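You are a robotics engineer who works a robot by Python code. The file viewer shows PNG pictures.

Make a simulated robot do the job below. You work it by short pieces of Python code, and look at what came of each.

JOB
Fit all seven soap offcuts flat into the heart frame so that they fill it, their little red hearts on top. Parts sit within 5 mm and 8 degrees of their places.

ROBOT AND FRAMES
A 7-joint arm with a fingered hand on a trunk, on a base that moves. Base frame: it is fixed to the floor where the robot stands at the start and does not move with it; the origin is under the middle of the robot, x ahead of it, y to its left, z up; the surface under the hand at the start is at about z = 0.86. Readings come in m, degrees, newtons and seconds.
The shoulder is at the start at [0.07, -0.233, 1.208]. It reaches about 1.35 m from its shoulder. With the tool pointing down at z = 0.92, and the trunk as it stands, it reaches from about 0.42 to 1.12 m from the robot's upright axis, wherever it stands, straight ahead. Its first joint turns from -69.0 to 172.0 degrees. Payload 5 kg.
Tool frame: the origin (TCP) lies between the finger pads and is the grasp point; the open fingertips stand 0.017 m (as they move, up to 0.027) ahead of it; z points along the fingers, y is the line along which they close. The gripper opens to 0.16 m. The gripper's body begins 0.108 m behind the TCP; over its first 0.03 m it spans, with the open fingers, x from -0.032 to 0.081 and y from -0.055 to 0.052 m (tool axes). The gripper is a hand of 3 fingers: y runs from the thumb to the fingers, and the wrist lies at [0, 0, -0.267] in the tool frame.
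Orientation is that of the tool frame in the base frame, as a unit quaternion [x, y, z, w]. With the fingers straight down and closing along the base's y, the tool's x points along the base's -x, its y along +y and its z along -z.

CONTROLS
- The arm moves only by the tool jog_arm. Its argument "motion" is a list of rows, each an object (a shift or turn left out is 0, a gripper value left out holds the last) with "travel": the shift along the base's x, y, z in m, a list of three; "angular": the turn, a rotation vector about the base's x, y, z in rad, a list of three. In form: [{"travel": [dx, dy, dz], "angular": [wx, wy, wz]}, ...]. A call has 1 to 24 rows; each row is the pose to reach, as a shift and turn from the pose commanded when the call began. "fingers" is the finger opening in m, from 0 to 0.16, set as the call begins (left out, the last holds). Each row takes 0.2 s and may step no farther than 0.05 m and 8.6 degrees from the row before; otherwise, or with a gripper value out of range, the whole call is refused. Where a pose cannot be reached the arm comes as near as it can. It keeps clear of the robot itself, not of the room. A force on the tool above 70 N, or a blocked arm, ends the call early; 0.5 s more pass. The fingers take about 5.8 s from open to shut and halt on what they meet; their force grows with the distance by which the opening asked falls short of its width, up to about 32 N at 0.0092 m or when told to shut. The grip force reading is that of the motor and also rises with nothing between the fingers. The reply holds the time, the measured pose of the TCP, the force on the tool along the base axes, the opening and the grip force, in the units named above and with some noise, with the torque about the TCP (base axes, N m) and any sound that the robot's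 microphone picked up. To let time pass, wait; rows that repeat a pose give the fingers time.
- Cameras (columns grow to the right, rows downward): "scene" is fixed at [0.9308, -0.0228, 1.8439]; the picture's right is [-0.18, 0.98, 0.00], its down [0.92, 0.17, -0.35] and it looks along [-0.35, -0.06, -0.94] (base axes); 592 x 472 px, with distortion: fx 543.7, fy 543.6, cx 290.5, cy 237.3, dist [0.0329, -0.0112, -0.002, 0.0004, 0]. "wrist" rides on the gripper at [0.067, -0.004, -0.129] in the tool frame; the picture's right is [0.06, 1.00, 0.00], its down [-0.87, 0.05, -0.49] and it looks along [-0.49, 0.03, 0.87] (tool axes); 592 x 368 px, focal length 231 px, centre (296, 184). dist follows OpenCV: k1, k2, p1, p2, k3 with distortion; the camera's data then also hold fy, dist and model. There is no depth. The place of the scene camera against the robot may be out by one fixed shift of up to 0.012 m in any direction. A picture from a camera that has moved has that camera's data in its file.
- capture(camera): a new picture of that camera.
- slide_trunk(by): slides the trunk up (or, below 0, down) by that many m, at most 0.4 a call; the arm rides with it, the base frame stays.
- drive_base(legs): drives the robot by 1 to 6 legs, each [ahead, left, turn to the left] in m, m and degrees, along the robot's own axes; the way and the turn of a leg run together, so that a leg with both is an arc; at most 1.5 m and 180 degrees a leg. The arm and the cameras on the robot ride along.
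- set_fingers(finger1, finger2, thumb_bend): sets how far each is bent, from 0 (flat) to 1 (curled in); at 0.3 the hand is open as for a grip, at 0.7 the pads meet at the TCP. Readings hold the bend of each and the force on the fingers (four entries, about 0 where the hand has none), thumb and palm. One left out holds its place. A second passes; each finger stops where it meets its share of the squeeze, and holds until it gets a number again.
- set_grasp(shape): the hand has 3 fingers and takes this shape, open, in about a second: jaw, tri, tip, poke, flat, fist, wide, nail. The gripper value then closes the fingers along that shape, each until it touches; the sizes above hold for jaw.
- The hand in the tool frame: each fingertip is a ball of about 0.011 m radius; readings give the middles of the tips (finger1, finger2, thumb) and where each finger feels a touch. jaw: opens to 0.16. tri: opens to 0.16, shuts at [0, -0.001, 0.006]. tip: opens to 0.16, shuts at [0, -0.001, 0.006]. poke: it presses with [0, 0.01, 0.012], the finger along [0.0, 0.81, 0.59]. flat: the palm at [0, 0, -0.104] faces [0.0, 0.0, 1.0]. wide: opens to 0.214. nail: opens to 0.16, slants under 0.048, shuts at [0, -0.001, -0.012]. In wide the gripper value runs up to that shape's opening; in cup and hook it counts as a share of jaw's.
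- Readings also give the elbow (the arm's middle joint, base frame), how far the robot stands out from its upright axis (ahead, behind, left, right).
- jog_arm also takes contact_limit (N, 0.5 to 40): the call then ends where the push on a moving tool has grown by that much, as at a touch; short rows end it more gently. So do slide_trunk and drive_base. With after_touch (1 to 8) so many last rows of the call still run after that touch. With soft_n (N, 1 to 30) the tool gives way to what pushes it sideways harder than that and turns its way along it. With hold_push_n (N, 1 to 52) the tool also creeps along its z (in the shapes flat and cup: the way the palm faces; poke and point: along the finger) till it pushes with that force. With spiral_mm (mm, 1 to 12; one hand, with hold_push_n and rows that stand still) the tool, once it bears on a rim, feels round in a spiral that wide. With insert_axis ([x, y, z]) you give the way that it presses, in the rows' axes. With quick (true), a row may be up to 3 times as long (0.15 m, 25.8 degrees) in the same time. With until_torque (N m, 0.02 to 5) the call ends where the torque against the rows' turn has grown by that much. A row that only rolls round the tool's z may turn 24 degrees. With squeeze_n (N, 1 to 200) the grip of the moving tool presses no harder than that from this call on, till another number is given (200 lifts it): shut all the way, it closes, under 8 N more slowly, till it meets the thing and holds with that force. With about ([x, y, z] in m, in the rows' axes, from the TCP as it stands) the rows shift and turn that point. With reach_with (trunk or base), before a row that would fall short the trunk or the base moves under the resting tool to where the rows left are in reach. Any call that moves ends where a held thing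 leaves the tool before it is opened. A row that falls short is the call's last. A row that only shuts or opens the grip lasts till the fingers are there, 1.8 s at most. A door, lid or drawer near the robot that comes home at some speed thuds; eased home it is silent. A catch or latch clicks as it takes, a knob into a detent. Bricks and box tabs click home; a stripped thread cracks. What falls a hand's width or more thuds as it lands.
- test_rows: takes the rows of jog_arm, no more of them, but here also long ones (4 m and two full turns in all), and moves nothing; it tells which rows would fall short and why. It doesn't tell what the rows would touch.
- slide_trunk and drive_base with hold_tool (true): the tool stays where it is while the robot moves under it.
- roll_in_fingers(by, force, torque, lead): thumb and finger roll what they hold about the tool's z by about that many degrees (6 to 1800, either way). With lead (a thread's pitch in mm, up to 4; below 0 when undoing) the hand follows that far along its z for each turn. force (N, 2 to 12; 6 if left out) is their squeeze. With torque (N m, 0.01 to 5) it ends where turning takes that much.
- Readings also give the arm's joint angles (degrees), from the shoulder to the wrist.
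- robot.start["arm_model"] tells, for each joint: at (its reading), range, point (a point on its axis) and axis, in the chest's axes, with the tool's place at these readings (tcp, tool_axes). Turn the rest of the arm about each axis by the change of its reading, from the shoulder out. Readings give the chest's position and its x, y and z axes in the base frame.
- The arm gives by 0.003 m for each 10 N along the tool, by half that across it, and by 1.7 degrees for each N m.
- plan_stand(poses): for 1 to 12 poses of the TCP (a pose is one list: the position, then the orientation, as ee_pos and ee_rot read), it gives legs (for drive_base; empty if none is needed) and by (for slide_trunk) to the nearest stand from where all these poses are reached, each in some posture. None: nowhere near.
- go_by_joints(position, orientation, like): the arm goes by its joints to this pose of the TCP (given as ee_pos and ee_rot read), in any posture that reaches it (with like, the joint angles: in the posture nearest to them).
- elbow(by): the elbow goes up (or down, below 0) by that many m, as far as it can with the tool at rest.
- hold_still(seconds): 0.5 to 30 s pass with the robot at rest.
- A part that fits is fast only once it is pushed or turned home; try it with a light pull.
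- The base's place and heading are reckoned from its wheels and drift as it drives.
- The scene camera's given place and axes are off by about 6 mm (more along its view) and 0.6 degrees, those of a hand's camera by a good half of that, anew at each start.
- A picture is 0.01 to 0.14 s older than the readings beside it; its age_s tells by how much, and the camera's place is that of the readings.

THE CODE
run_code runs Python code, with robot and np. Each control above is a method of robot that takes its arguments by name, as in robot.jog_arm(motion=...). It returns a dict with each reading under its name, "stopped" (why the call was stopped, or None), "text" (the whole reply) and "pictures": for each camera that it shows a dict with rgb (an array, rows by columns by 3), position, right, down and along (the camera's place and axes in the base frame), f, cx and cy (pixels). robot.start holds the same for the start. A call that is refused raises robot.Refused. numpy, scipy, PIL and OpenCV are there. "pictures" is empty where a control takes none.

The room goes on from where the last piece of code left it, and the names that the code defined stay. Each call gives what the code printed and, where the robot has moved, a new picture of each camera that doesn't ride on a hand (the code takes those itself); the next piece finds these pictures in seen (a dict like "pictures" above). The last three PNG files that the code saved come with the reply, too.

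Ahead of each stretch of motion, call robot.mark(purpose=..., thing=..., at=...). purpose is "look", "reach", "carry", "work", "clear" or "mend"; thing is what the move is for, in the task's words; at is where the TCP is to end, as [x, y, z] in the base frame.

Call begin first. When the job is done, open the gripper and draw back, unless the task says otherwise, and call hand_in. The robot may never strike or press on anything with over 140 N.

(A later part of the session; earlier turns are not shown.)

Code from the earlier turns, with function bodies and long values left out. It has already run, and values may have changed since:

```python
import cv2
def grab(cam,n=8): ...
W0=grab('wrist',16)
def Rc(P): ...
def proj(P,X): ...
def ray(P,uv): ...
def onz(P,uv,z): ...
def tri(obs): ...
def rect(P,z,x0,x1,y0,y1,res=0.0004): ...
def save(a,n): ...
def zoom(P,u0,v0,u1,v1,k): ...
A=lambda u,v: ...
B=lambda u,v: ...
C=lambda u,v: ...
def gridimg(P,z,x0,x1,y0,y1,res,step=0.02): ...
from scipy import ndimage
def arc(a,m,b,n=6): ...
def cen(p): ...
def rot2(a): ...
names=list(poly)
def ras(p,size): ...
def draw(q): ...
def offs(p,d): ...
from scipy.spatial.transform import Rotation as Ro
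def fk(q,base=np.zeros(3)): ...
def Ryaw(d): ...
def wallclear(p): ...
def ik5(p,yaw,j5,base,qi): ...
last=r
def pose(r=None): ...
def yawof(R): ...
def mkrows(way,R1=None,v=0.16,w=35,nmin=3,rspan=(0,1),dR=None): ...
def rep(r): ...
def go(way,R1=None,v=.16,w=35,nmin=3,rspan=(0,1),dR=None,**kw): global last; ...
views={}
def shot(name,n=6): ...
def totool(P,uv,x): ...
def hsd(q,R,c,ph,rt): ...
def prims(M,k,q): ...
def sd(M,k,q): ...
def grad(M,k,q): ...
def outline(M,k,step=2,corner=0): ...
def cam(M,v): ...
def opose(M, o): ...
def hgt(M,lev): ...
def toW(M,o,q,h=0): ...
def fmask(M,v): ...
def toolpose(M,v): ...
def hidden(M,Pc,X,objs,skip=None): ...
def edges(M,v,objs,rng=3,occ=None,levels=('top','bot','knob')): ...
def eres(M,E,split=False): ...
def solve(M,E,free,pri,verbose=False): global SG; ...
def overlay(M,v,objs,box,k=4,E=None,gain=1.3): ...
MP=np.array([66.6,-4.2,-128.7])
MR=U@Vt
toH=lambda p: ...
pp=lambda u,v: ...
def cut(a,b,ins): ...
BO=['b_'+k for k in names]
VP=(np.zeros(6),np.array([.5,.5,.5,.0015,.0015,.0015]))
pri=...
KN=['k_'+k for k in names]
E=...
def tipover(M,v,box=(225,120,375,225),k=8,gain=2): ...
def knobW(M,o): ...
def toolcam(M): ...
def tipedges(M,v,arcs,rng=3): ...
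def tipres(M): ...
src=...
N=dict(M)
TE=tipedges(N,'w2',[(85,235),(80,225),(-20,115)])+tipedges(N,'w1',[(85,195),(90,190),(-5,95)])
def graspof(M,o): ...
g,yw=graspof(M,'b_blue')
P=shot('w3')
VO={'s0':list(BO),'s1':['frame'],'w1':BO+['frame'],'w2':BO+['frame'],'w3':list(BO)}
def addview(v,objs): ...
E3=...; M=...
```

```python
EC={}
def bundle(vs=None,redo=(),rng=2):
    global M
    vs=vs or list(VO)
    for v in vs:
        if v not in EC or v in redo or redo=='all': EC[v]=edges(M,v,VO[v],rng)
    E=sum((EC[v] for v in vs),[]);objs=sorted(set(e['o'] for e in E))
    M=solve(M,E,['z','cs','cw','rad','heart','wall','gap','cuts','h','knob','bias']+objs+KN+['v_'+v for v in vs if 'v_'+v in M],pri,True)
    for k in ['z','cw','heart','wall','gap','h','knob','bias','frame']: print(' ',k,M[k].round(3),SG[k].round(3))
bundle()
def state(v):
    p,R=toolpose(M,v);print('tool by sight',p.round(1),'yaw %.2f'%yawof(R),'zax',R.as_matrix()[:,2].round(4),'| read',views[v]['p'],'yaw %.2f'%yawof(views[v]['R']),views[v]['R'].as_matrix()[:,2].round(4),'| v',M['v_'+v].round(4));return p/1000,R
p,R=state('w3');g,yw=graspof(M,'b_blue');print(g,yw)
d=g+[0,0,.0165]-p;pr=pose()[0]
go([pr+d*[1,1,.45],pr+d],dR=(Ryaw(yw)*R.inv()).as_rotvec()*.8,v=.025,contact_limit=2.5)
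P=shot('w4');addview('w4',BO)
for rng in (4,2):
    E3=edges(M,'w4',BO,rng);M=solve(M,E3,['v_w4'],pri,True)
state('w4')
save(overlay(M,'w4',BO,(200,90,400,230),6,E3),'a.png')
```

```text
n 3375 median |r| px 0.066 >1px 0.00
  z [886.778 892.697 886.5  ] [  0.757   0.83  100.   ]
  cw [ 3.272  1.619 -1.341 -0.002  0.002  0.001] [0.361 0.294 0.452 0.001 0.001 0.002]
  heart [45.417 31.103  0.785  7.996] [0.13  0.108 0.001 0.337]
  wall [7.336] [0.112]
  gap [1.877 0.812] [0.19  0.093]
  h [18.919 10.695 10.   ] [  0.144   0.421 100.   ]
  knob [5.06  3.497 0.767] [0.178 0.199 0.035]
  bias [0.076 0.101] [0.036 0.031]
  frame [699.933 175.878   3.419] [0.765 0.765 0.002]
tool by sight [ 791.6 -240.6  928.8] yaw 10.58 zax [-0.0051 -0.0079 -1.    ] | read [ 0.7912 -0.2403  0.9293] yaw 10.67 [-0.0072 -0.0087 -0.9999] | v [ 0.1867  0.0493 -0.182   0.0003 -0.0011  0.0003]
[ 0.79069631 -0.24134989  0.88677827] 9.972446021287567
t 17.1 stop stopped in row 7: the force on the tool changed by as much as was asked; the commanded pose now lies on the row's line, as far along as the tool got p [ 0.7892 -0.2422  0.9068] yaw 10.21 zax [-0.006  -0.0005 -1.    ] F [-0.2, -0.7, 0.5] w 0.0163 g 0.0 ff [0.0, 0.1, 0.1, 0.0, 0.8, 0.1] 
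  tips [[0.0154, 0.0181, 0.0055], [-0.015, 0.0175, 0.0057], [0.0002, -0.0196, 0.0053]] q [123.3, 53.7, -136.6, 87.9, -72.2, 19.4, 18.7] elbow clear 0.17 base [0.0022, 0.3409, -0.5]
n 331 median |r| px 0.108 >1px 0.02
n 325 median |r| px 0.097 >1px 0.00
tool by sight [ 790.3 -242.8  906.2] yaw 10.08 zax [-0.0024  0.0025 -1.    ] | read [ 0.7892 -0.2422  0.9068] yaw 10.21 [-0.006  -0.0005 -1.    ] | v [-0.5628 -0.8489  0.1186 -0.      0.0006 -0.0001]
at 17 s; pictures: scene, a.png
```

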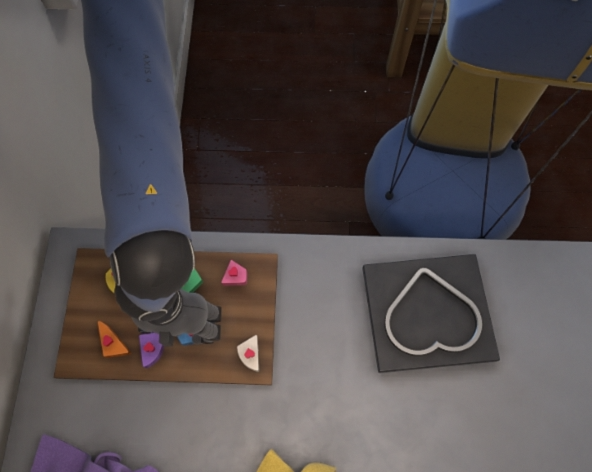

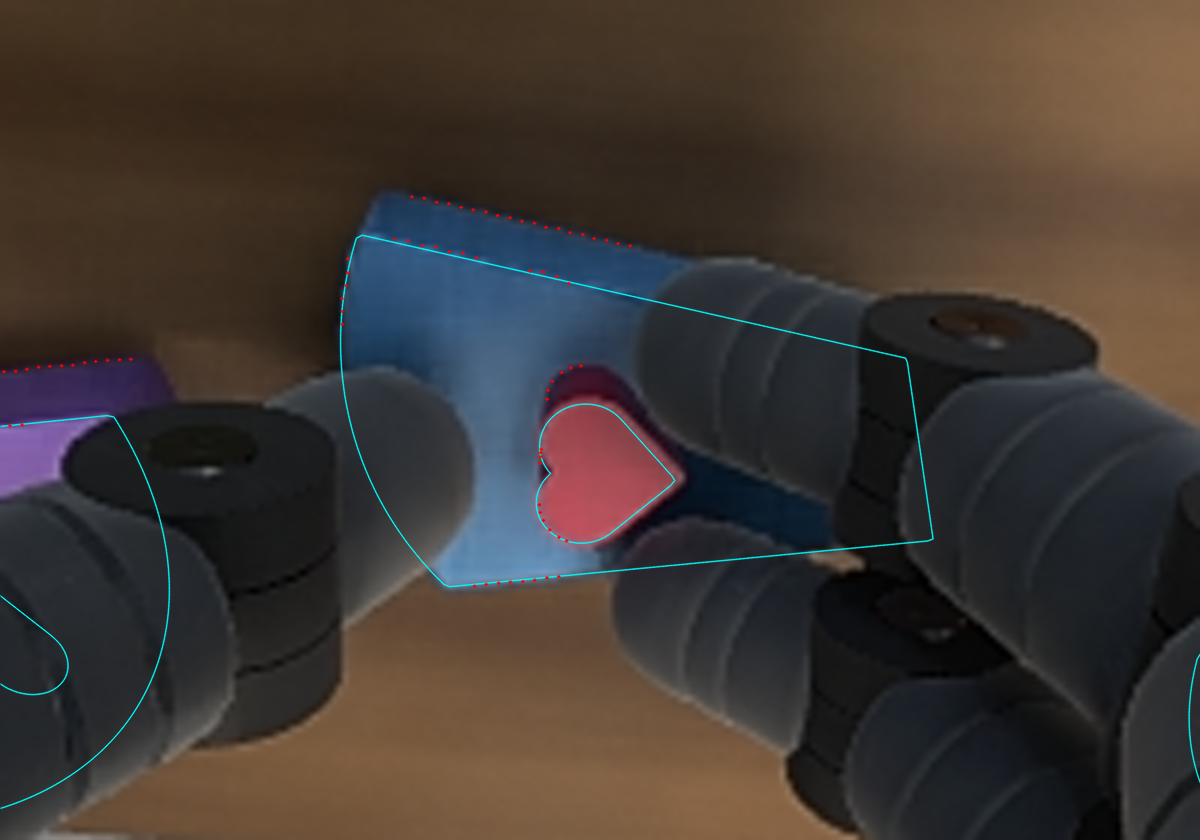

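```python
print(last['text'])
N=dict(M);N['v_w4']=np.zeros(6);print(toolpose(N,'w4')[0])
save(tipover(M,'w4'),'a.png')
```

```text
t: 17.1
ee_pos: [0.7892, -0.2422, 0.9068]
ee_rot: [-0.089, 0.996, 0.0, -0.003]
wrist_force: [-0.2, -0.7, 0.5]
wrist_torque: [-0.01, -0.03, 0.0]
width: 0.0163
gripper_force: 0.0
shape: tri
bend: [0.66, 0.66, 0.66]
finger forces: [0.0, 0.1, 0.1, 0.0, 0.8, 0.1]
fingertips: [[0.0154, 0.0181, 0.0055], [-0.015, 0.0175, 0.0057], [0.0002, -0.0196, 0.0053]]
touch: [-, -, [-0.0023, -0.0222, 0.0186]]
joint angles: [123.3, 53.7, -136.6, 87.9, -72.2, 19.4, 18.7]
elbow: [0.3785, -0.3363, 1.3822]
joints allow a turn about the tool's z of: [150.0, -190.0]
trunk travel left (down, up): [-0.599, 0.341]
robot x, y, heading: [0.0022, 0.3409, -0.5]
stands out: [0.847, 0.28, 0.28, 0.775]
chest position: [0.0109, 0.3327, 1.2086]
chest axes: [[1.0, -0.0078, -0.0042], [0.0078, 1.0, 0.0055], [0.0041, -0.0056, 1.0]]
stopped in row 7: the force on the tool changed by as much as was asked; the commanded pose now lies on the row's line, as far along as the tool got
[ 790.83817942 -242.15947281  906.68068901]
at 17 s; pictures: a.png
```

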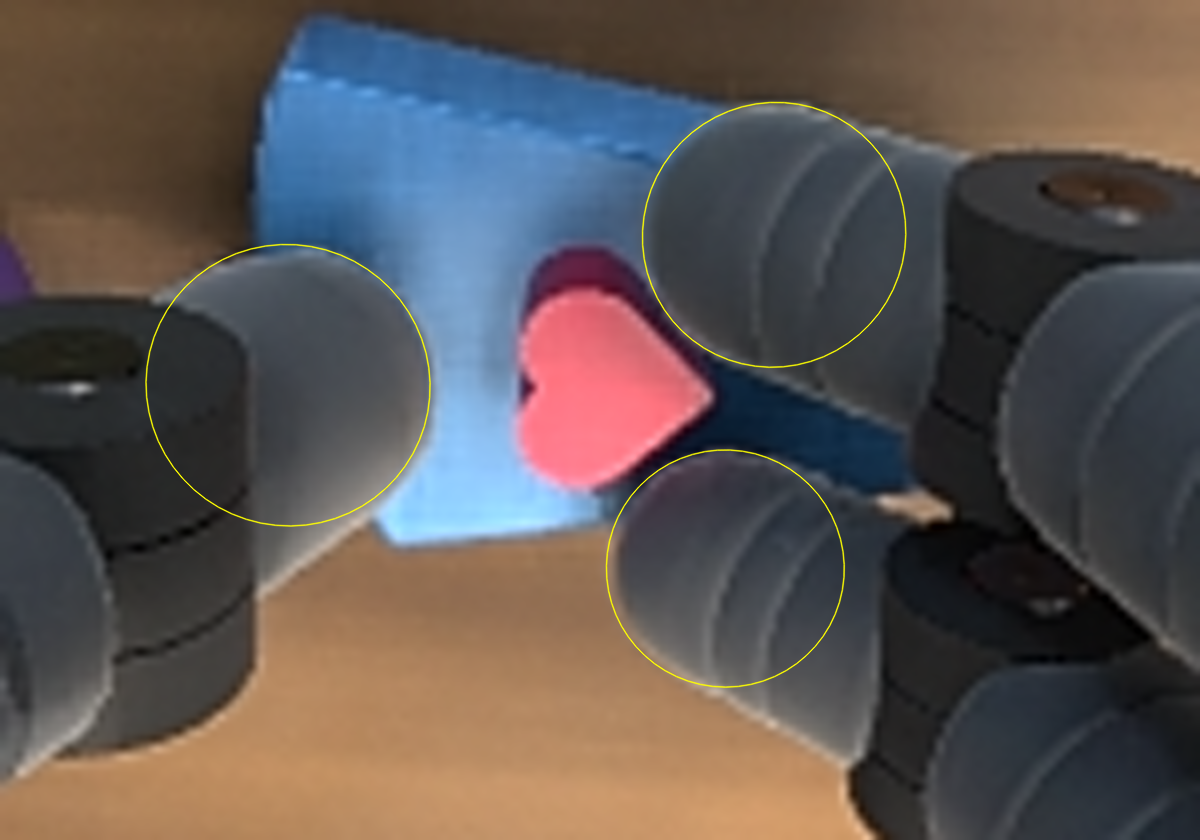

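```python
def fing(w,n=1,**kw):
    global last
    last=robot.jog_arm(motion=[{'travel':[0,0,0]}]*n,fingers=w,**kw);rep(last);print('  touch',last.get('touch'));return last
fing(0.0,squeeze_n=7)
print(last['text'])
P=shot('w5');addview('w5',[o for o in BO if o!='b_blue'])
for rng in (4,2):
    E3=edges(M,'w5',VO['w5'],rng);M=solve(M,E3,['v_w5'],pri,True)
state('w5')
save(overlay(M,'w5',BO,(200,90,400,230),6,E3),'a.png')
```

```text
t 18.4 stop None p [ 0.7917 -0.2409  0.9069] yaw 10.21 zax [-0.006  -0.0005 -1.    ] F [1.0, 1.3, 0.1] w 0.0005 g 6.9 ff [2.7, 2.1, 0.1, 0.0, 4.2, 0.0] 
  tips [[0.0152, 0.0101, 0.0061], [-0.015, 0.0082, 0.0065], [-0.0001, -0.012, 0.0044]] q [123.2, 53.7, -136.5, 87.9, -72.2, 19.4, 18.8] elbow clear 0.17 base [0.0022, 0.3409, -0.6]
  touch [[0.0083, 0.0064, 0.0092], [-0.0081, 0.0055, 0.0086], [-0.0003, -0.0024, 0.0092]]
t: 18.4
ee_pos: [0.7917, -0.2409, 0.9069]
ee_rot: [-0.089, 0.996, 0.0, -0.003]
wrist_force: [1.0, 1.3, 0.1]
mean force: [0.13, 0.4, 0.6]
wrist_torque: [0.05, -0.03, 0.02]
width: 0.0005
gripper_force: 6.9
shape: tri
bend: [0.7, 0.7, 0.69]
finger forces: [2.7, 2.1, 0.1, 0.0, 4.2, 0.0]
fingertips: [[0.0152, 0.0101, 0.0061], [-0.015, 0.0082, 0.0065], [-0.0001, -0.012, 0.0044]]
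touch: [[0.0083, 0.0064, 0.0092], [-0.0081, 0.0055, 0.0086], [-0.0003, -0.0024, 0.0092]]
joint angles: [123.2, 53.7, -136.5, 87.9, -72.2, 19.4, 18.8]
elbow: [0.3842, -0.3346, 1.3792]
joints allow a turn about the tool's z of: [150.0, -190.0]
trunk travel left (down, up): [-0.599, 0.341]
robot x, y, heading: [0.0022, 0.3409, -0.6]
stands out: [0.848, 0.28, 0.28, 0.774]
chest position: [0.011, 0.3327, 1.2086]
chest axes: [[1.0, -0.0078, -0.0043], [0.0079, 1.0, 0.0055], [0.0042, -0.0056, 1.0]]
n 279 median |r| px 0.095 >1px 0.00
n 280 median |r| px 0.087 >1px 0.00
tool by sight [ 791.  -241.9  906.2] yaw 10.11 zax [-0.0017  0.0037 -1.    ] | read [ 0.7917 -0.2409  0.9069] yaw 10.21 [-0.006  -0.0005 -1.    ] | v [ 0.6873  0.3552 -0.5619 -0.0005 -0.0006  0.0003]
at 18 s; pictures: scene, a.png
```

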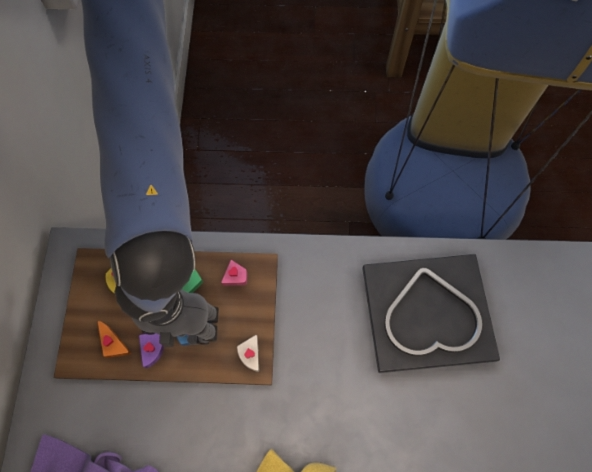

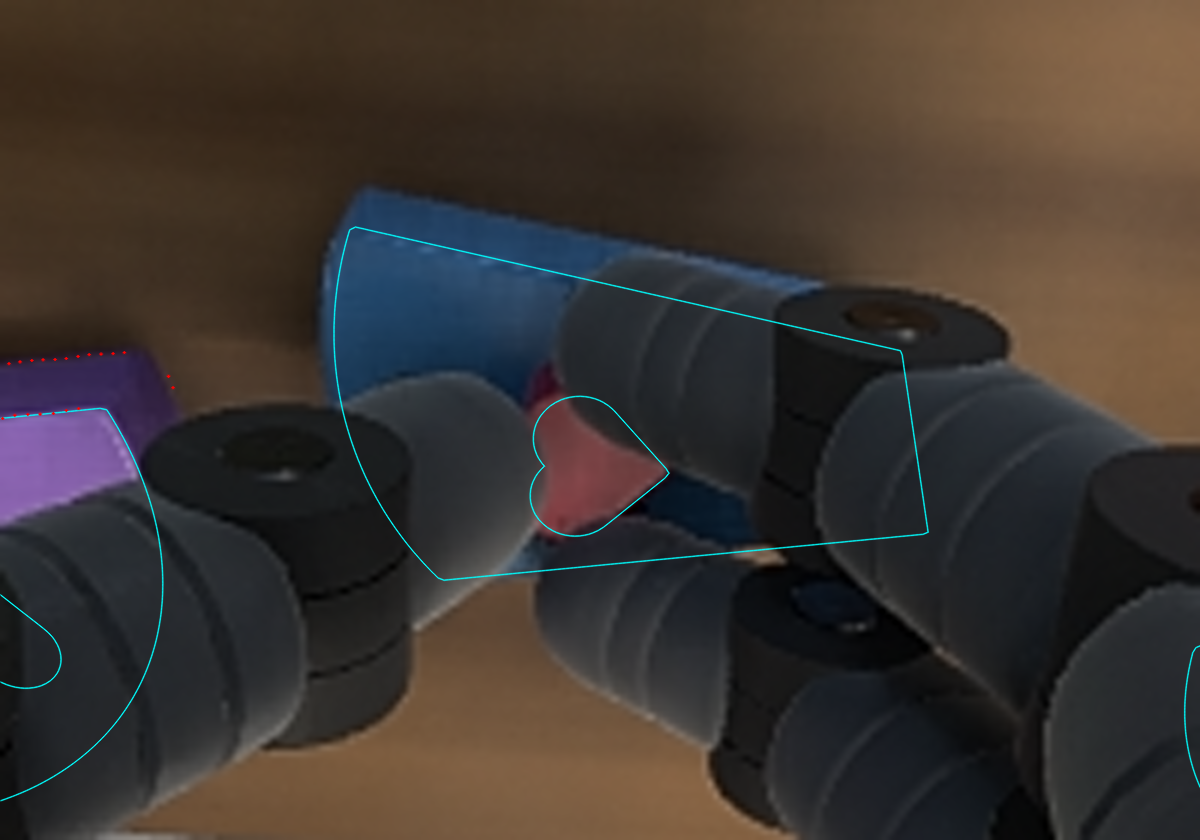

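```python
def target(M,k): return toW(M,'frame',M['k_'+k][:2]-[2.0,0])/1000
robot.mark(purpose='carry',thing='blue soap offcut',at=list(target(M,'blue')+[0,0,.024]))
go([pose()[0]+[0,0,.012]],v=.025)
P=shot('w6');addview('w6',[o for o in BO if o!='b_blue'])
for rng in (4,2):
    E3=edges(M,'w6',VO['w6'],rng);M=solve(M,E3,['v_w6'],pri,True)
state('w6');print(last['text'])
save(np.hstack([zoom(views[v],235,105,375,215,6)*2 for v in ('w5','w6')]),'a.png')
```

```text
t 19.7 stop None p [ 0.7906 -0.2415  0.9185] yaw 10.21 zax [-0.004  -0.0004 -1.    ] F [-0.3, -0.1, 0.4] w 0.0 g 6.6 ff [0.0, 0.0, 0.0, 0.0, 0.0, 0.1] 
  tips [[0.0155, 0.0057, 0.0056], [-0.0153, 0.006, 0.0051], [0.0002, -0.0086, 0.0036]] q [124.0, 53.7, -136.2, 87.8, -73.2, 19.8, 18.5] elbow clear 0.17 base [0.0022, 0.3409, -0.5]
n 286 median |r| px 0.079 >1px 0.00
n 289 median |r| px 0.086 >1px 0.00
tool by sight [ 790.6 -241.5  918.2] yaw 10.09 zax [-0.0019  0.0037 -1.    ] | read [ 0.7906 -0.2415  0.9185] yaw 10.21 [-0.004  -0.0004 -1.    ] | v [ 0.1005 -0.9527 -0.6747  0.0005 -0.0012 -0.0011]
t: 19.7
ee_pos: [0.7906, -0.2415, 0.9185]
ee_rot: [-0.089, 0.996, 0.0, -0.002]
wrist_force: [-0.3, -0.1, 0.4]
wrist_torque: [-0.01, 0.04, 0.0]
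width: 0.0
gripper_force: 6.6
shape: tri
bend: [0.72, 0.72, 0.7]
finger forces: [0.0, 0.0, 0.0, 0.0, 0.0, 0.1]
fingertips: [[0.0155, 0.0057, 0.0056], [-0.0153, 0.006, 0.0051], [0.0002, -0.0086, 0.0036]]
joint angles: [124.0, 53.7, -136.2, 87.8, -73.2, 19.8, 18.5]
elbow: [0.3758, -0.3363, 1.3855]
joints allow a turn about the tool's z of: [150.0, -190.0]
trunk travel left (down, up): [-0.599, 0.341]
robot x, y, heading: [0.0022, 0.3409, -0.5]
stands out: [0.847, 0.28, 0.28, 0.774]
chest position: [0.011, 0.3327, 1.2086]
chest axes: [[1.0, -0.0078, -0.0043], [0.0078, 1.0, 0.0055], [0.0042, -0.0055, 1.0]]
at 20 s; pictures: scene, a.png
```

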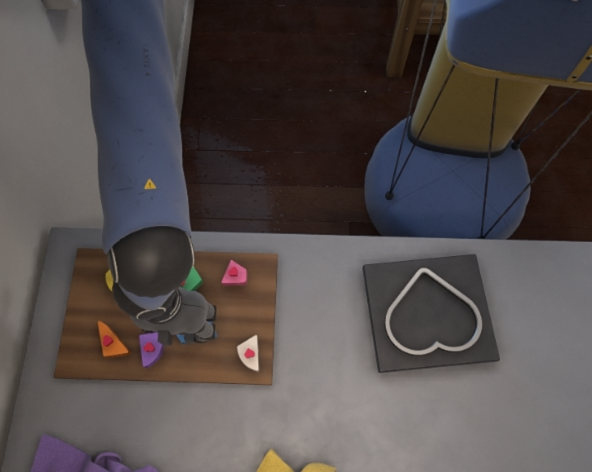

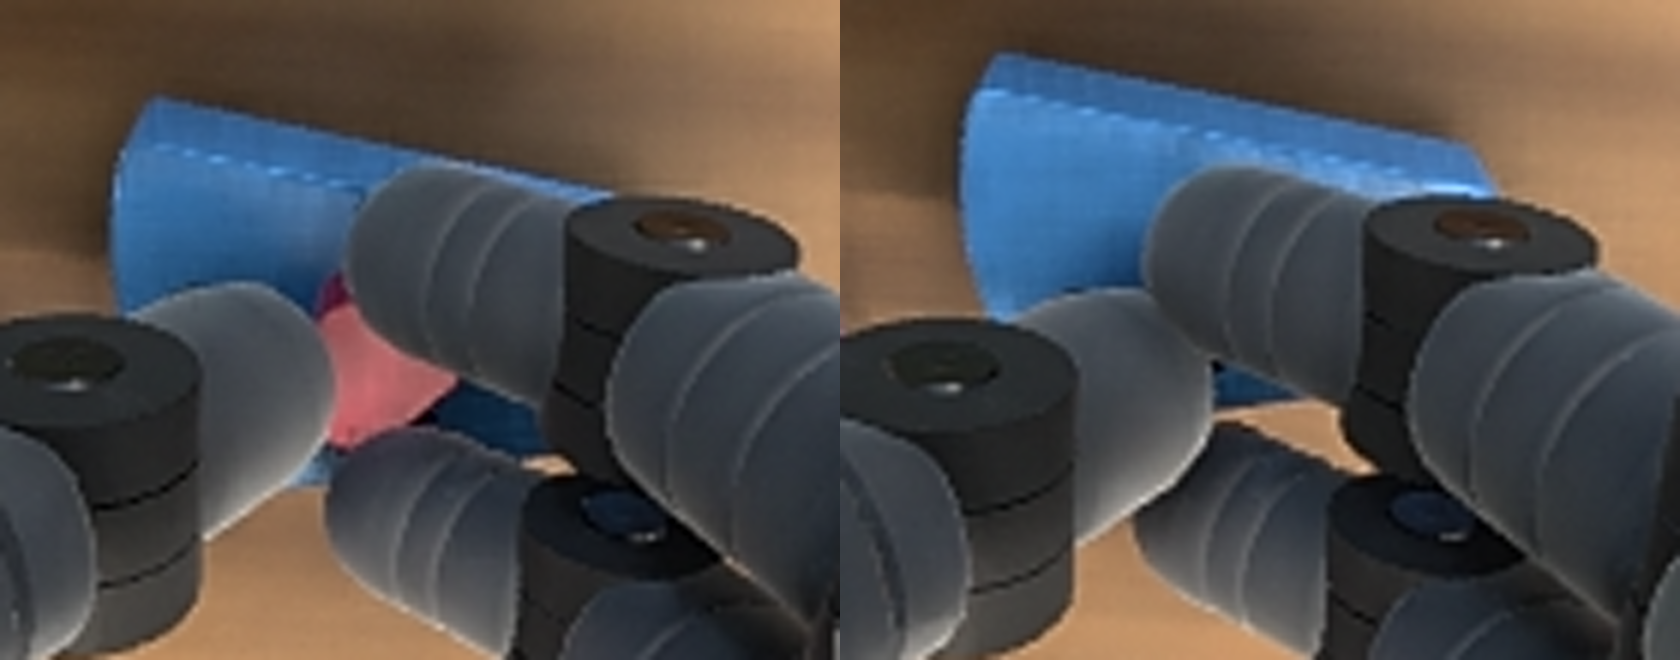

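```python
robot.mark(purpose='mend',thing='blue soap offcut',at=list(g+[0,0,.002]))
go([pose()[0]+[0,0,.02]],v=.06)
last=robot.set_grasp(shape='nail');rep(last)
go([pose()[0]+[0,0,-.017]],nmin=24,fingers=0.018)
P=shot('w7');M['b_blue_2']=M['b_blue'].copy();BO=[o if o!='b_blue' else 'b_blue_2' for o in BO];addview('w7',BO)
for rng in (4,2):
    E3=edges(M,'w7',VO['w7'],rng);M=solve(M,E3,['v_w7','b_blue_2'],pri,True)
state('w7');print(M['b_blue'],M['b_blue_2'])
save(tipover(M,'w7',(150,110,450,290),5),'a.png');save(overlay(M,'w7',BO,(0,0,592,368),2.5,E3),'b.png')
```

```text
t 20.9 stop None p [ 0.7901 -0.2407  0.9385] yaw 10.21 zax [-0.006  -0.0005 -1.    ] F [0.0, -0.4, -0.1] w 0.0 g 2.4 ff [0.1, 0.1, 0.1, 0.0, 0.1, 0.0] 
  tips [[0.0155, 0.0057, 0.0056], [-0.015, 0.006, 0.0065], [0.0002, -0.0086, 0.0036]] q [125.2, 53.5, -135.7, 87.6, -74.9, 20.5, 18.0] elbow clear 0.18 base [0.0022, 0.3409, -0.5]
t 21.9 stop None p [ 0.7899 -0.2407  0.9385] yaw 10.21 zax [-0.006  -0.0005 -1.    ] F [-0.3, -0.2, -0.1] w 0.1598 g 0.1 ff [0.1, 0.0, 0.0, 0.1, 0.1, 0.1] 
  tips [[0.0145, 0.0831, 0.0093], [-0.0149, 0.0827, 0.0088], [-0.0005, -0.0874, 0.0072]] q [125.2, 53.5, -135.7, 87.6, -74.9, 20.5, 18.0] elbow clear 0.18 base [0.0022, 0.3409, -0.6]
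t 29.2 stop None p [ 0.7899 -0.2417  0.9216] yaw 10.21 zax [-0.006  -0.0005 -1.    ] F [-0.8, 0.0, 0.4] w 0.0184 g 0.2 ff [0.0, 0.1, 0.0, 0.0, 0.0, 0.0] 
  tips [[0.0148, 0.0204, -0.0128], [-0.0154, 0.0197, -0.0118], [-0.0004, -0.0221, -0.0135]] q [123.9, 53.8, -135.5, 87.7, -73.9, 19.6, 18.3] elbow clear 0.17 base [0.0022, 0.3409, -0.5]
n 410 median |r| px 0.081 >1px 0.01
n 416 median |r| px 0.086 >1px 0.00
tool by sight [ 790.6 -241.6  920.9] yaw 10.09 zax [-0.0021  0.0038 -1.    ] | read [ 0.7899 -0.2417  0.9216] yaw 10.21 [-0.006  -0.0005 -1.    ] | v [ 0.1287 -1.0125  1.0324 -0.0003 -0.     -0.0004]
[ 788.88451014 -236.29618966    1.74484834] [ 785.7954204  -237.98804168    1.77776529]
at 29 s; pictures: scene, a.png, b.png
```

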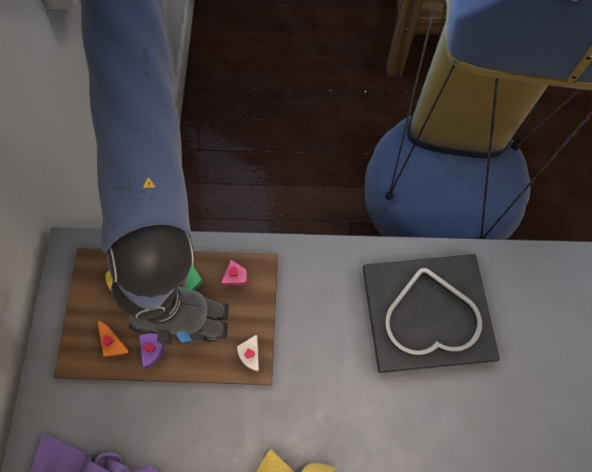

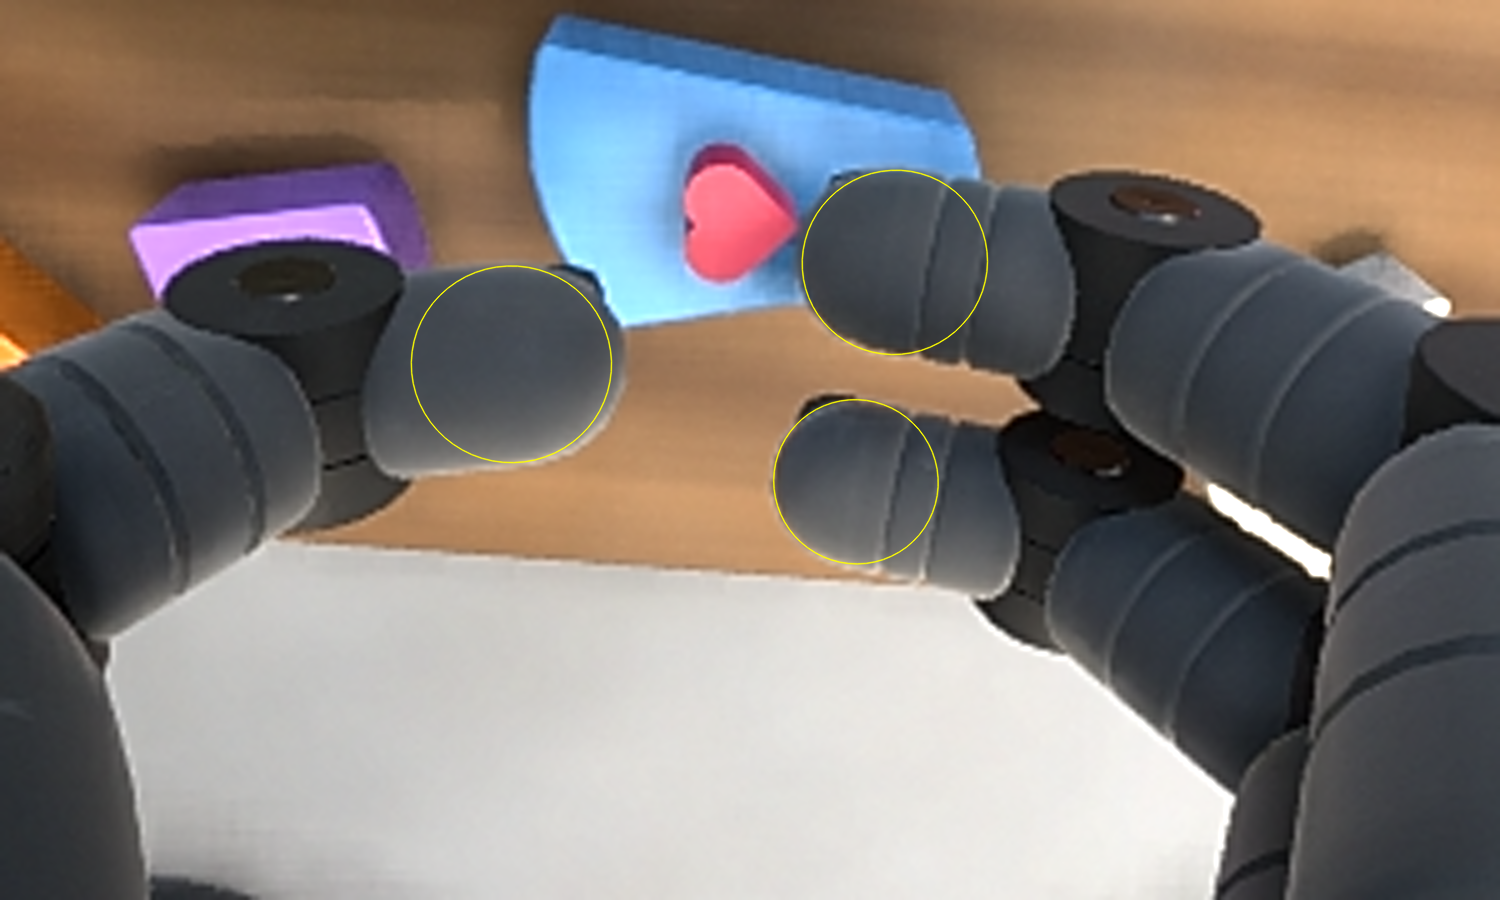

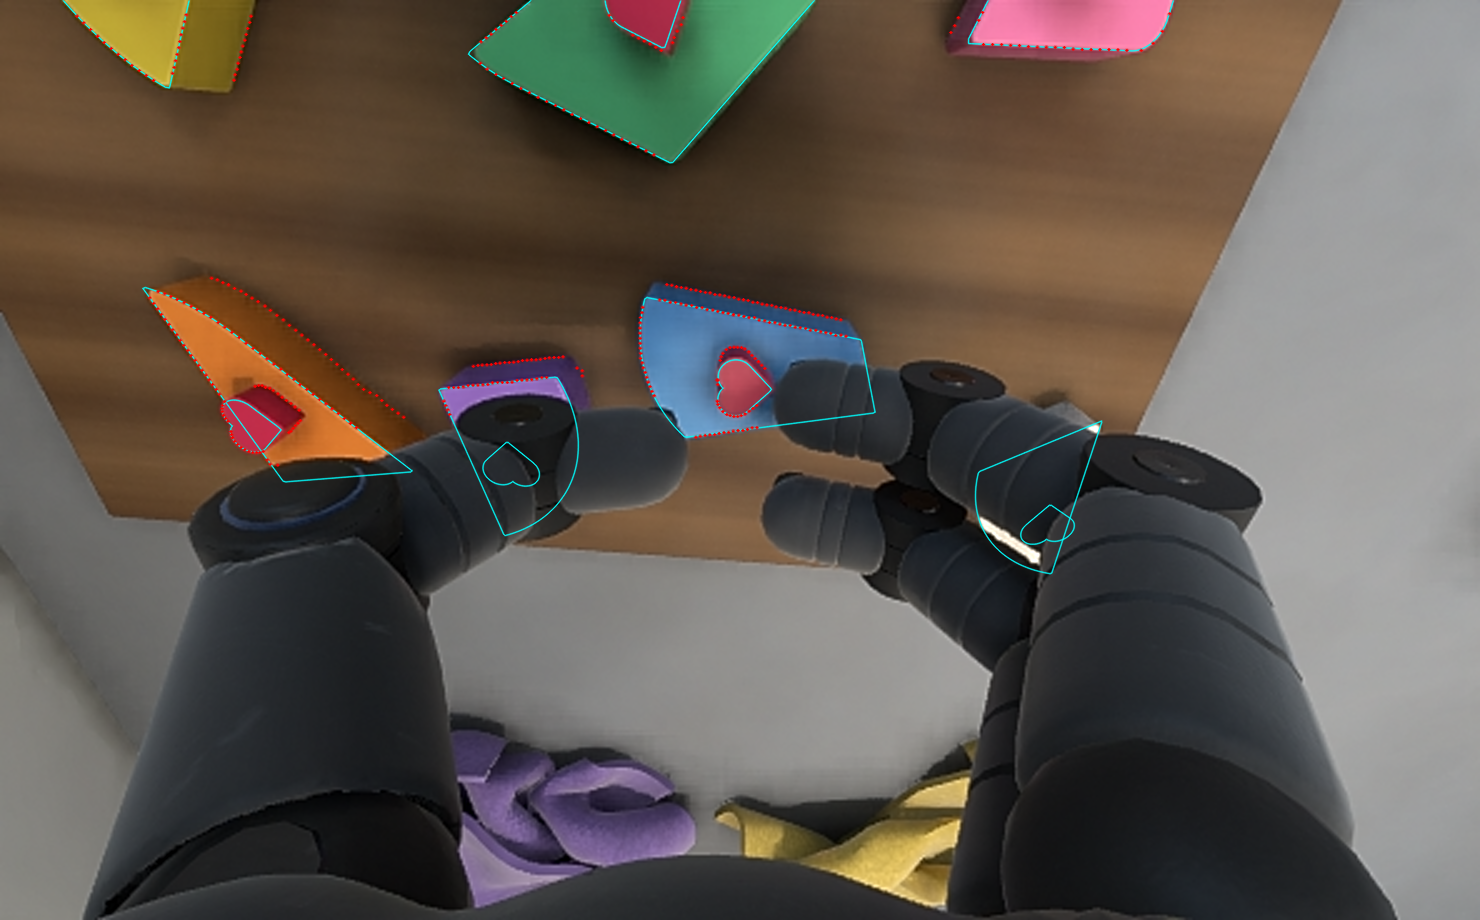

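```python
Tc=toolcam(M)
def tt(uv,ax,val):
    d=ray(Tc,uv);return (Tc['position']+d*(val-Tc['position'][ax])/d[ax]).round(1)
Z=lambda u,v:np.array([150+(u+.5)/5-.5,110+(v+.5)/5-.5])
for x in (11,13,15): print('thumb knuckle',tt(Z(283,288),0,x),tt(Z(403,280),0,x),'finger',tt(Z(1155,217),0,x+14),tt(Z(1050,203),0,x+14))
for z in (-4,-2,0): print('nails',tt(Z(595,270),2,z),tt(Z(833,175),2,z),tt(Z(803,398),2,z))
print({k:M['k_'+k].round(1) for k in names})
save(zoom(views['w7'],240,135,340,230,12)*2.2,'a.png')
```

```text
thumb knuckle [ 11.  -44.8 -20.1] [ 11.  -33.1 -16.5] finger [ 25.   44.8 -20.9] [ 25.   34.5 -18.6]
thumb knuckle [ 13.  -43.2 -24.1] [ 13.  -31.9 -20.6] finger [ 27.   42.5 -26.2] [ 27.   32.8 -24.1]
thumb knuckle [ 15.  -41.6 -28.1] [ 15.  -30.8 -24.8] finger [ 29.   40.3 -31.6] [ 29.   31.1 -29.6]
nails [  7.8 -13.6  -4. ] [21.4 13.6 -4. ] [-8.4 13.  -4. ]
nails [  6.8 -13.8  -2. ] [20.7 13.9 -2. ] [-9.6 13.2 -2. ]
nails [  5.9 -14.    0. ] [20.  14.1  0. ] [-10.8  13.4   0. ]
{'yellow': array([-19.5, -19.5,  -0. ]), 'green': array([ 28.1, -24.6,   0. ]), 'pink': array([62.6, -2.5,  0. ]), 'blue': array([-15.3,  22. ,  -0. ]), 'white': array([-11.4,  54.8,   0. ]), 'orange': array([34. , 37.1, -0. ]), 'purple': array([ -7.5, -56.3,   0. ])}
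at 29 s; pictures: a.png
```

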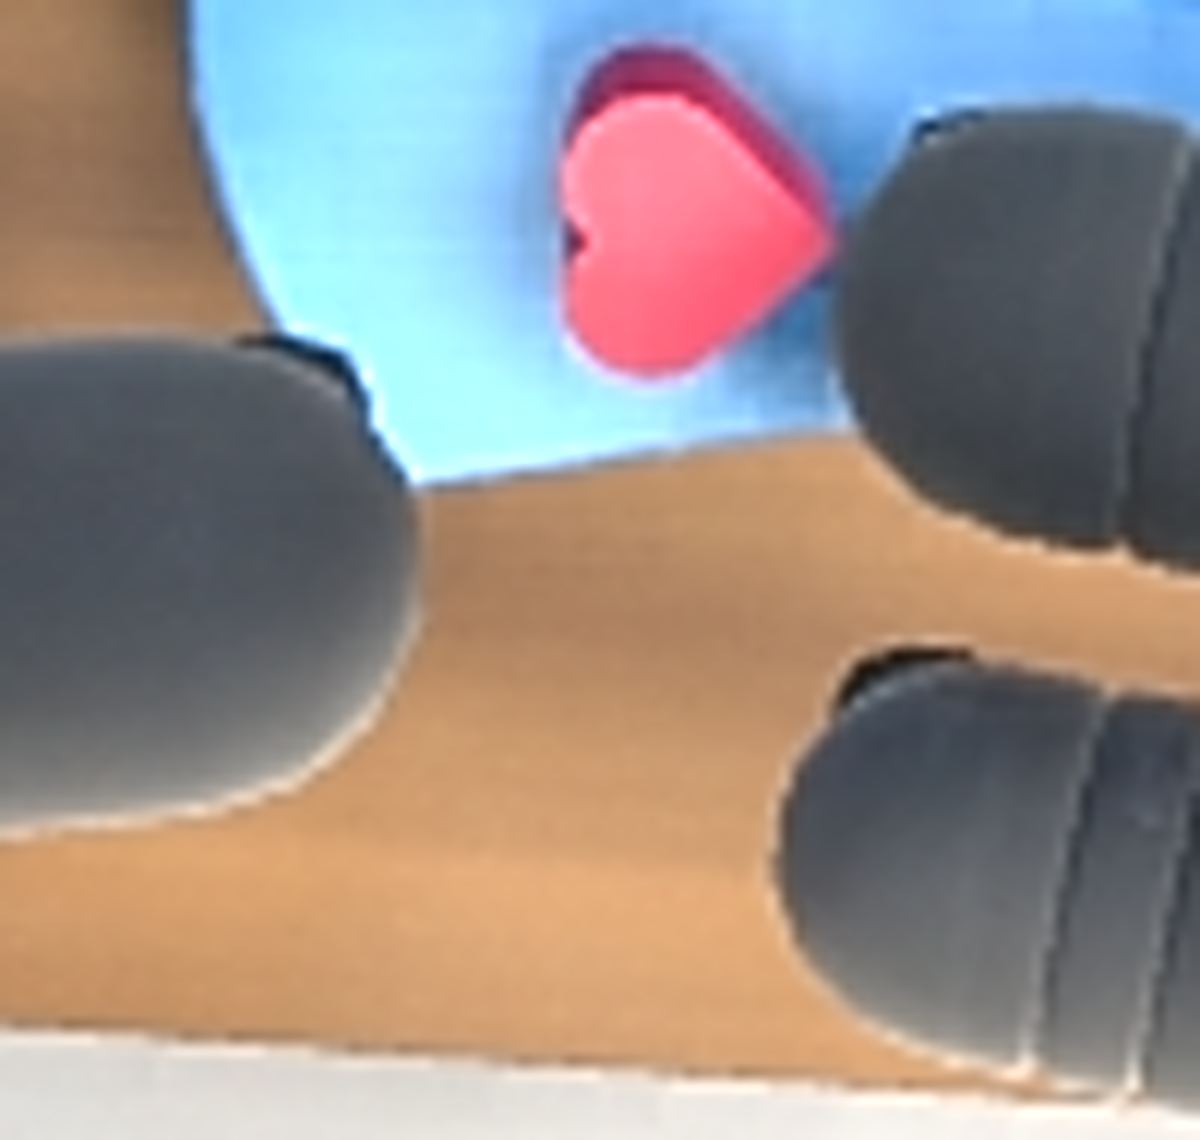

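```python
src=src.replace("""(np.array([tp[0],tp[1]+s*13,-18]),17),(np.array([tp[0],s*(42+.45*abs(tp[1])),-58]),24),(np.array([tp[0],s*45,-95]),22)]""","""(np.array([tp[0],tp[1]+s*22,-25]),16),(np.array([tp[0],s*(52+.45*abs(tp[1])),-60]),23),(np.array([tp[0],s*48,-95]),22)]""").replace("FM=4","FM=2")
exec(src)
def locate(name,objs,free=(),rngs=(4,2),occ=None):
    global M,E3
    shot(name);addview(name,objs)
    for rng in rngs:
        E3=edges(M,name,objs,rng,occ);M=solve(M,E3,['v_'+name]+list(free),pri,True)
    return state(name)
p,R=state('w7');g,yw=graspof(M,'b_blue_2');print(g,yw)
d=g+[0,0,-.003]-p;pr=pose()[0]
robot.mark(purpose='reach',thing='blue soap offcut',at=list(g+[0,0,-.002]))
go([pr+d*[1,1,.5],pr+d],dR=(Ryaw(yw)*R.inv()).as_rotvec()*[.5,.5,1],rspan=(0,.6),v=.025,contact_limit=2.5)
print(last.get('touch'))
locate('w8',BO)
save(overlay(M,'w8',BO,(200,110,400,250),6,E3),'a.png')
```

```text
tool by sight [ 790.6 -241.6  920.9] yaw 10.09 zax [-0.0021  0.0038 -1.    ] | read [ 0.7899 -0.2417  0.9216] yaw 10.21 [-0.006  -0.0005 -1.    ] | v [ 0.1287 -1.0125  1.0324 -0.0003 -0.     -0.0004]
[ 0.78777256 -0.24297938  0.88677827] 11.85844787431813
t 32.0 stop stopped in row 10: the force on the tool changed by as much as was asked; the commanded pose now lies on the row's line, as far along as the tool got p [ 0.7872 -0.2425  0.8865] yaw 11.71 zax [-0.002  -0.0002 -1.    ] F [-0.6, -1.2, 1.6] w 0.0187 g 0.1 ff [0.1, 0.0, 0.0, 0.0, 0.8, 0.0] 
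  tips [[0.0148, 0.0204, -0.0128], [-0.0154, 0.0197, -0.0118], [-0.0004, -0.0221, -0.0135]] q [119.6, 55.3, -132.4, 88.0, -73.4, 16.4, 16.9] elbow clear 0.17 base [0.0022, 0.3409, -0.5]
[None, None, [-0.0005, -0.0202, -0.0009]]
n 294 median |r| px 0.126 >1px 0.05
n 302 median |r| px 0.107 >1px 0.00
tool by sight [ 788.1 -242.6  886.1] yaw 11.60 zax [-0.0012 -0.0001 -1.    ] | read [ 0.7872 -0.2425  0.8865] yaw 11.71 [-0.002  -0.0002 -1.    ] | v [ 0.5338 -1.1901  0.0567  0.001   0.0012 -0.0001]
at 32 s; pictures: scene, a.png
```

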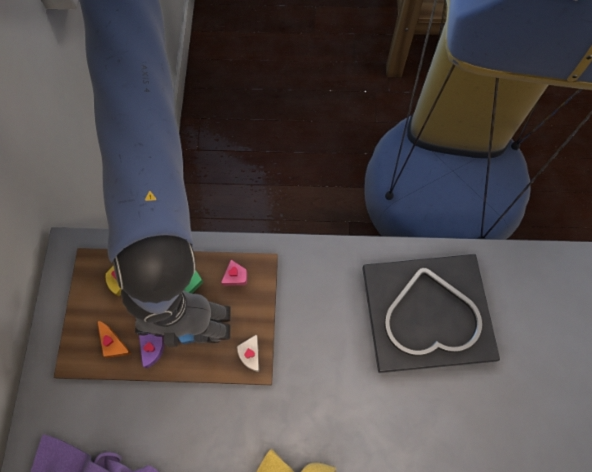

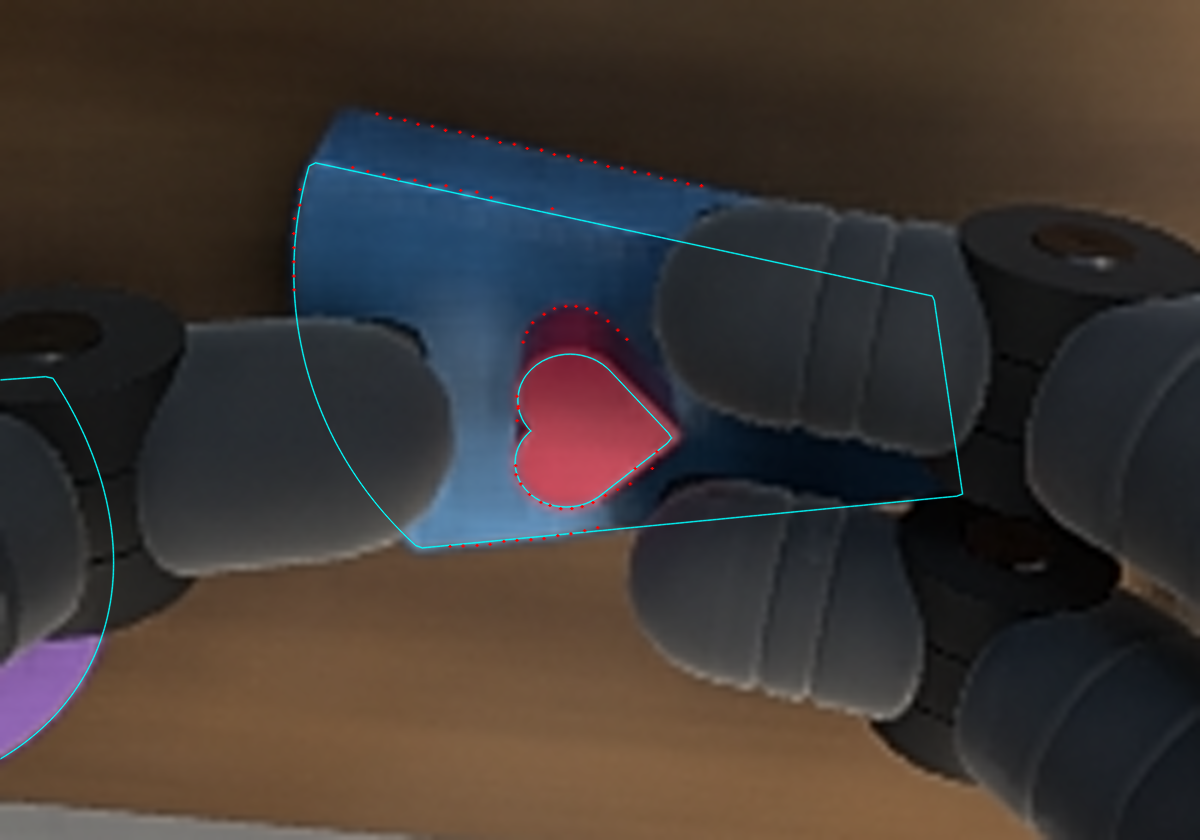

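```python
fing(0.0,squeeze_n=6,hold_push_n=3)
print(last['text'])
OTH=[o for o in BO if 'blue' not in o]
locate('w9',OTH,occ=BO)
save(overlay(M,'w9',BO,(200,110,400,250),6,E3,2),'a.png')
```

```text
t 34.0 stop None p [ 0.7868 -0.2427  0.886 ] yaw 11.71 zax [-0.004  -0.0004 -1.    ] F [-0.3, 1.4, 3.3] w 0.0026 g 5.5 ff [4.0, 1.6, 0.0, 0.0, 4.6, 0.0] 
  tips [[0.0146, 0.0103, -0.0119], [-0.0151, 0.0106, -0.012], [-0.0004, -0.013, -0.0138]] q [119.5, 55.4, -132.3, 87.9, -73.3, 16.5, 16.8] elbow clear 0.17 base [0.0022, 0.3409, -0.6]
  touch [[0.0111, 0.0076, -0.0049], [-0.0082, 0.0053, -0.0113], [0.0001, -0.0054, -0.0106]]
t: 34.0
ee_pos: [0.7868, -0.2427, 0.886]
ee_rot: [-0.102, 0.995, 0.0, -0.002]
wrist_force: [-0.3, 1.4, 3.3]
wrist_torque: [0.02, 0.02, -0.01]
width: 0.0026
gripper_force: 5.5
shape: nail
bend: [0.74, 0.74, 0.85]
finger forces: [4.0, 1.6, 0.0, 0.0, 4.6, 0.0]
fingertips: [[0.0146, 0.0103, -0.0119], [-0.0151, 0.0106, -0.012], [-0.0004, -0.013, -0.0138]]
touch: [[0.0111, 0.0076, -0.0049], [-0.0082, 0.0053, -0.0113], [0.0001, -0.0054, -0.0106]]
joint angles: [119.5, 55.4, -132.3, 87.9, -73.3, 16.5, 16.8]
elbow: [0.3794, -0.3423, 1.3562]
joints allow a turn about the tool's z of: [160.0, -190.0]
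trunk travel left (down, up): [-0.6, 0.34]
robot x, y, heading: [0.0022, 0.3409, -0.6]
stands out: [0.844, 0.28, 0.28, 0.782]
chest position: [0.0096, 0.3322, 1.2097]
chest axes: [[1.0, -0.0079, -0.0039], [0.0079, 1.0, 0.0053], [0.0039, -0.0053, 1.0]]
n 218 median |r| px 0.112 >1px 0.06
n 224 median |r| px 0.103 >1px 0.00
tool by sight [ 787.7 -242.7  885.5] yaw 11.59 zax [-0.0012  0.0006 -1.    ] | read [ 0.7868 -0.2427  0.886 ] yaw 11.71 [-0.004  -0.0004 -1.    ] | v [ 0.5785 -1.267   0.125   0.0004  0.0008 -0.0004]
at 34 s; pictures: scene, a.png
```

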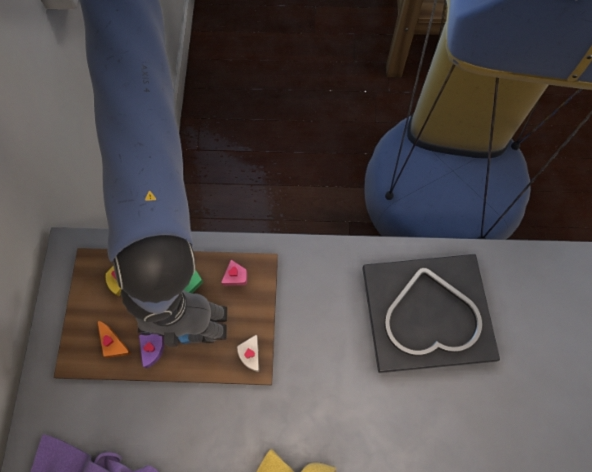

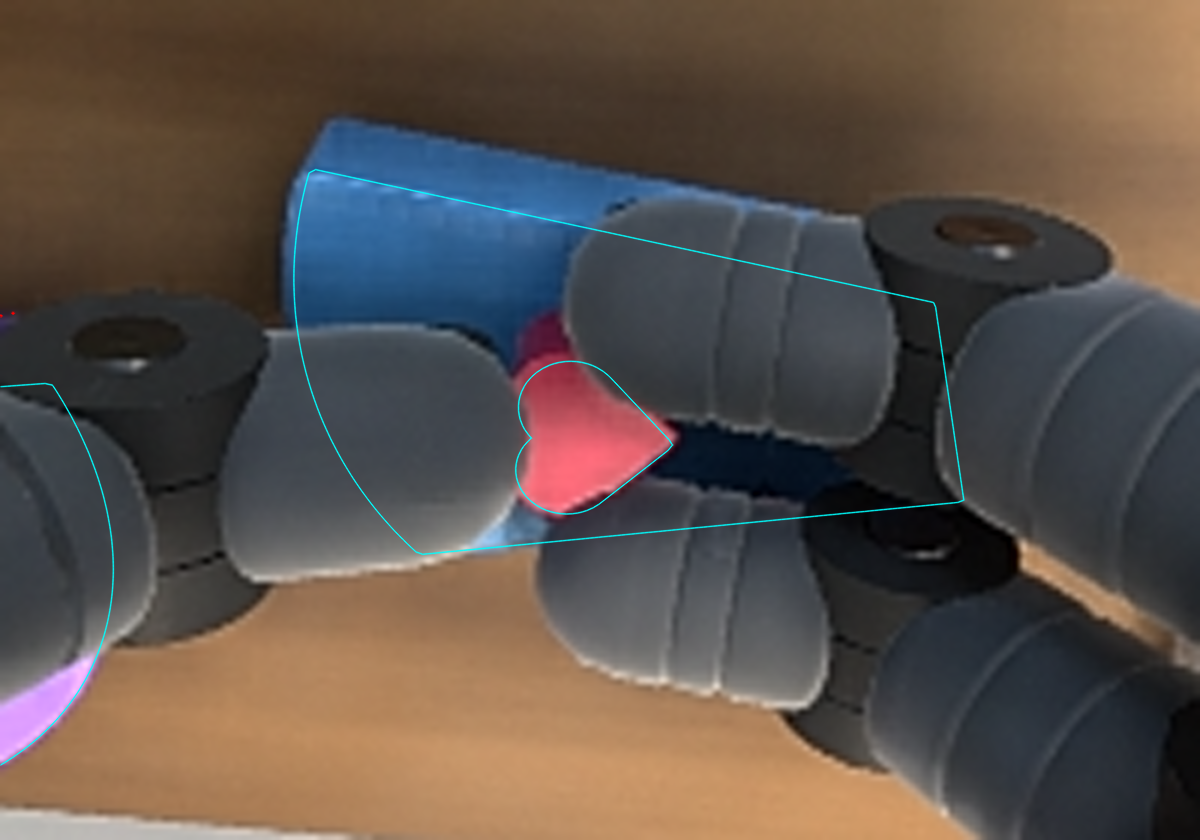

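```python
robot.mark(purpose='carry',thing='blue soap offcut',at=list(target(M,'blue')+[0,0,.004]))
go([pose()[0]+[0,0,.012]],v=.025)
print(last.get('touch'))
locate('w10',OTH,occ=BO)
save(np.hstack([zoom(views[v],235,115,375,235,6)*2 for v in ('w9','w10')]),'a.png')
```

```text
t 35.0 stop None p [ 0.7872 -0.2416  0.8971] yaw 11.71 zax [-0.002  -0.0002 -1.    ] F [-0.2, -0.2, -0.3] w 0.0018 g 5.9 ff [2.5, 1.4, 0.1, 0.0, 3.7, 0.0] 
  tips [[0.0146, 0.0103, -0.0119], [-0.0151, 0.0106, -0.012], [0.0002, -0.0128, -0.013]] q [120.2, 55.4, -132.0, 88.0, -74.3, 16.7, 16.7] elbow clear 0.17 base [0.0022, 0.3409, -0.5]
[[0.0081, 0.0053, -0.0092], [-0.0065, 0.0058, -0.012], [-0.0004, -0.0038, -0.0115]]
n 259 median |r| px 0.088 >1px 0.01
n 247 median |r| px 0.085 >1px 0.00
tool by sight [ 787.9 -242.8  896.2] yaw 11.59 zax [ 0.0006  0.0006 -1.    ] | read [ 0.7872 -0.2416  0.8971] yaw 11.71 [-0.002  -0.0002 -1.    ] | v [ 0.2574 -0.93    0.2935 -0.0006  0.0002  0.001 ]
at 35 s; pictures: scene, a.png
```

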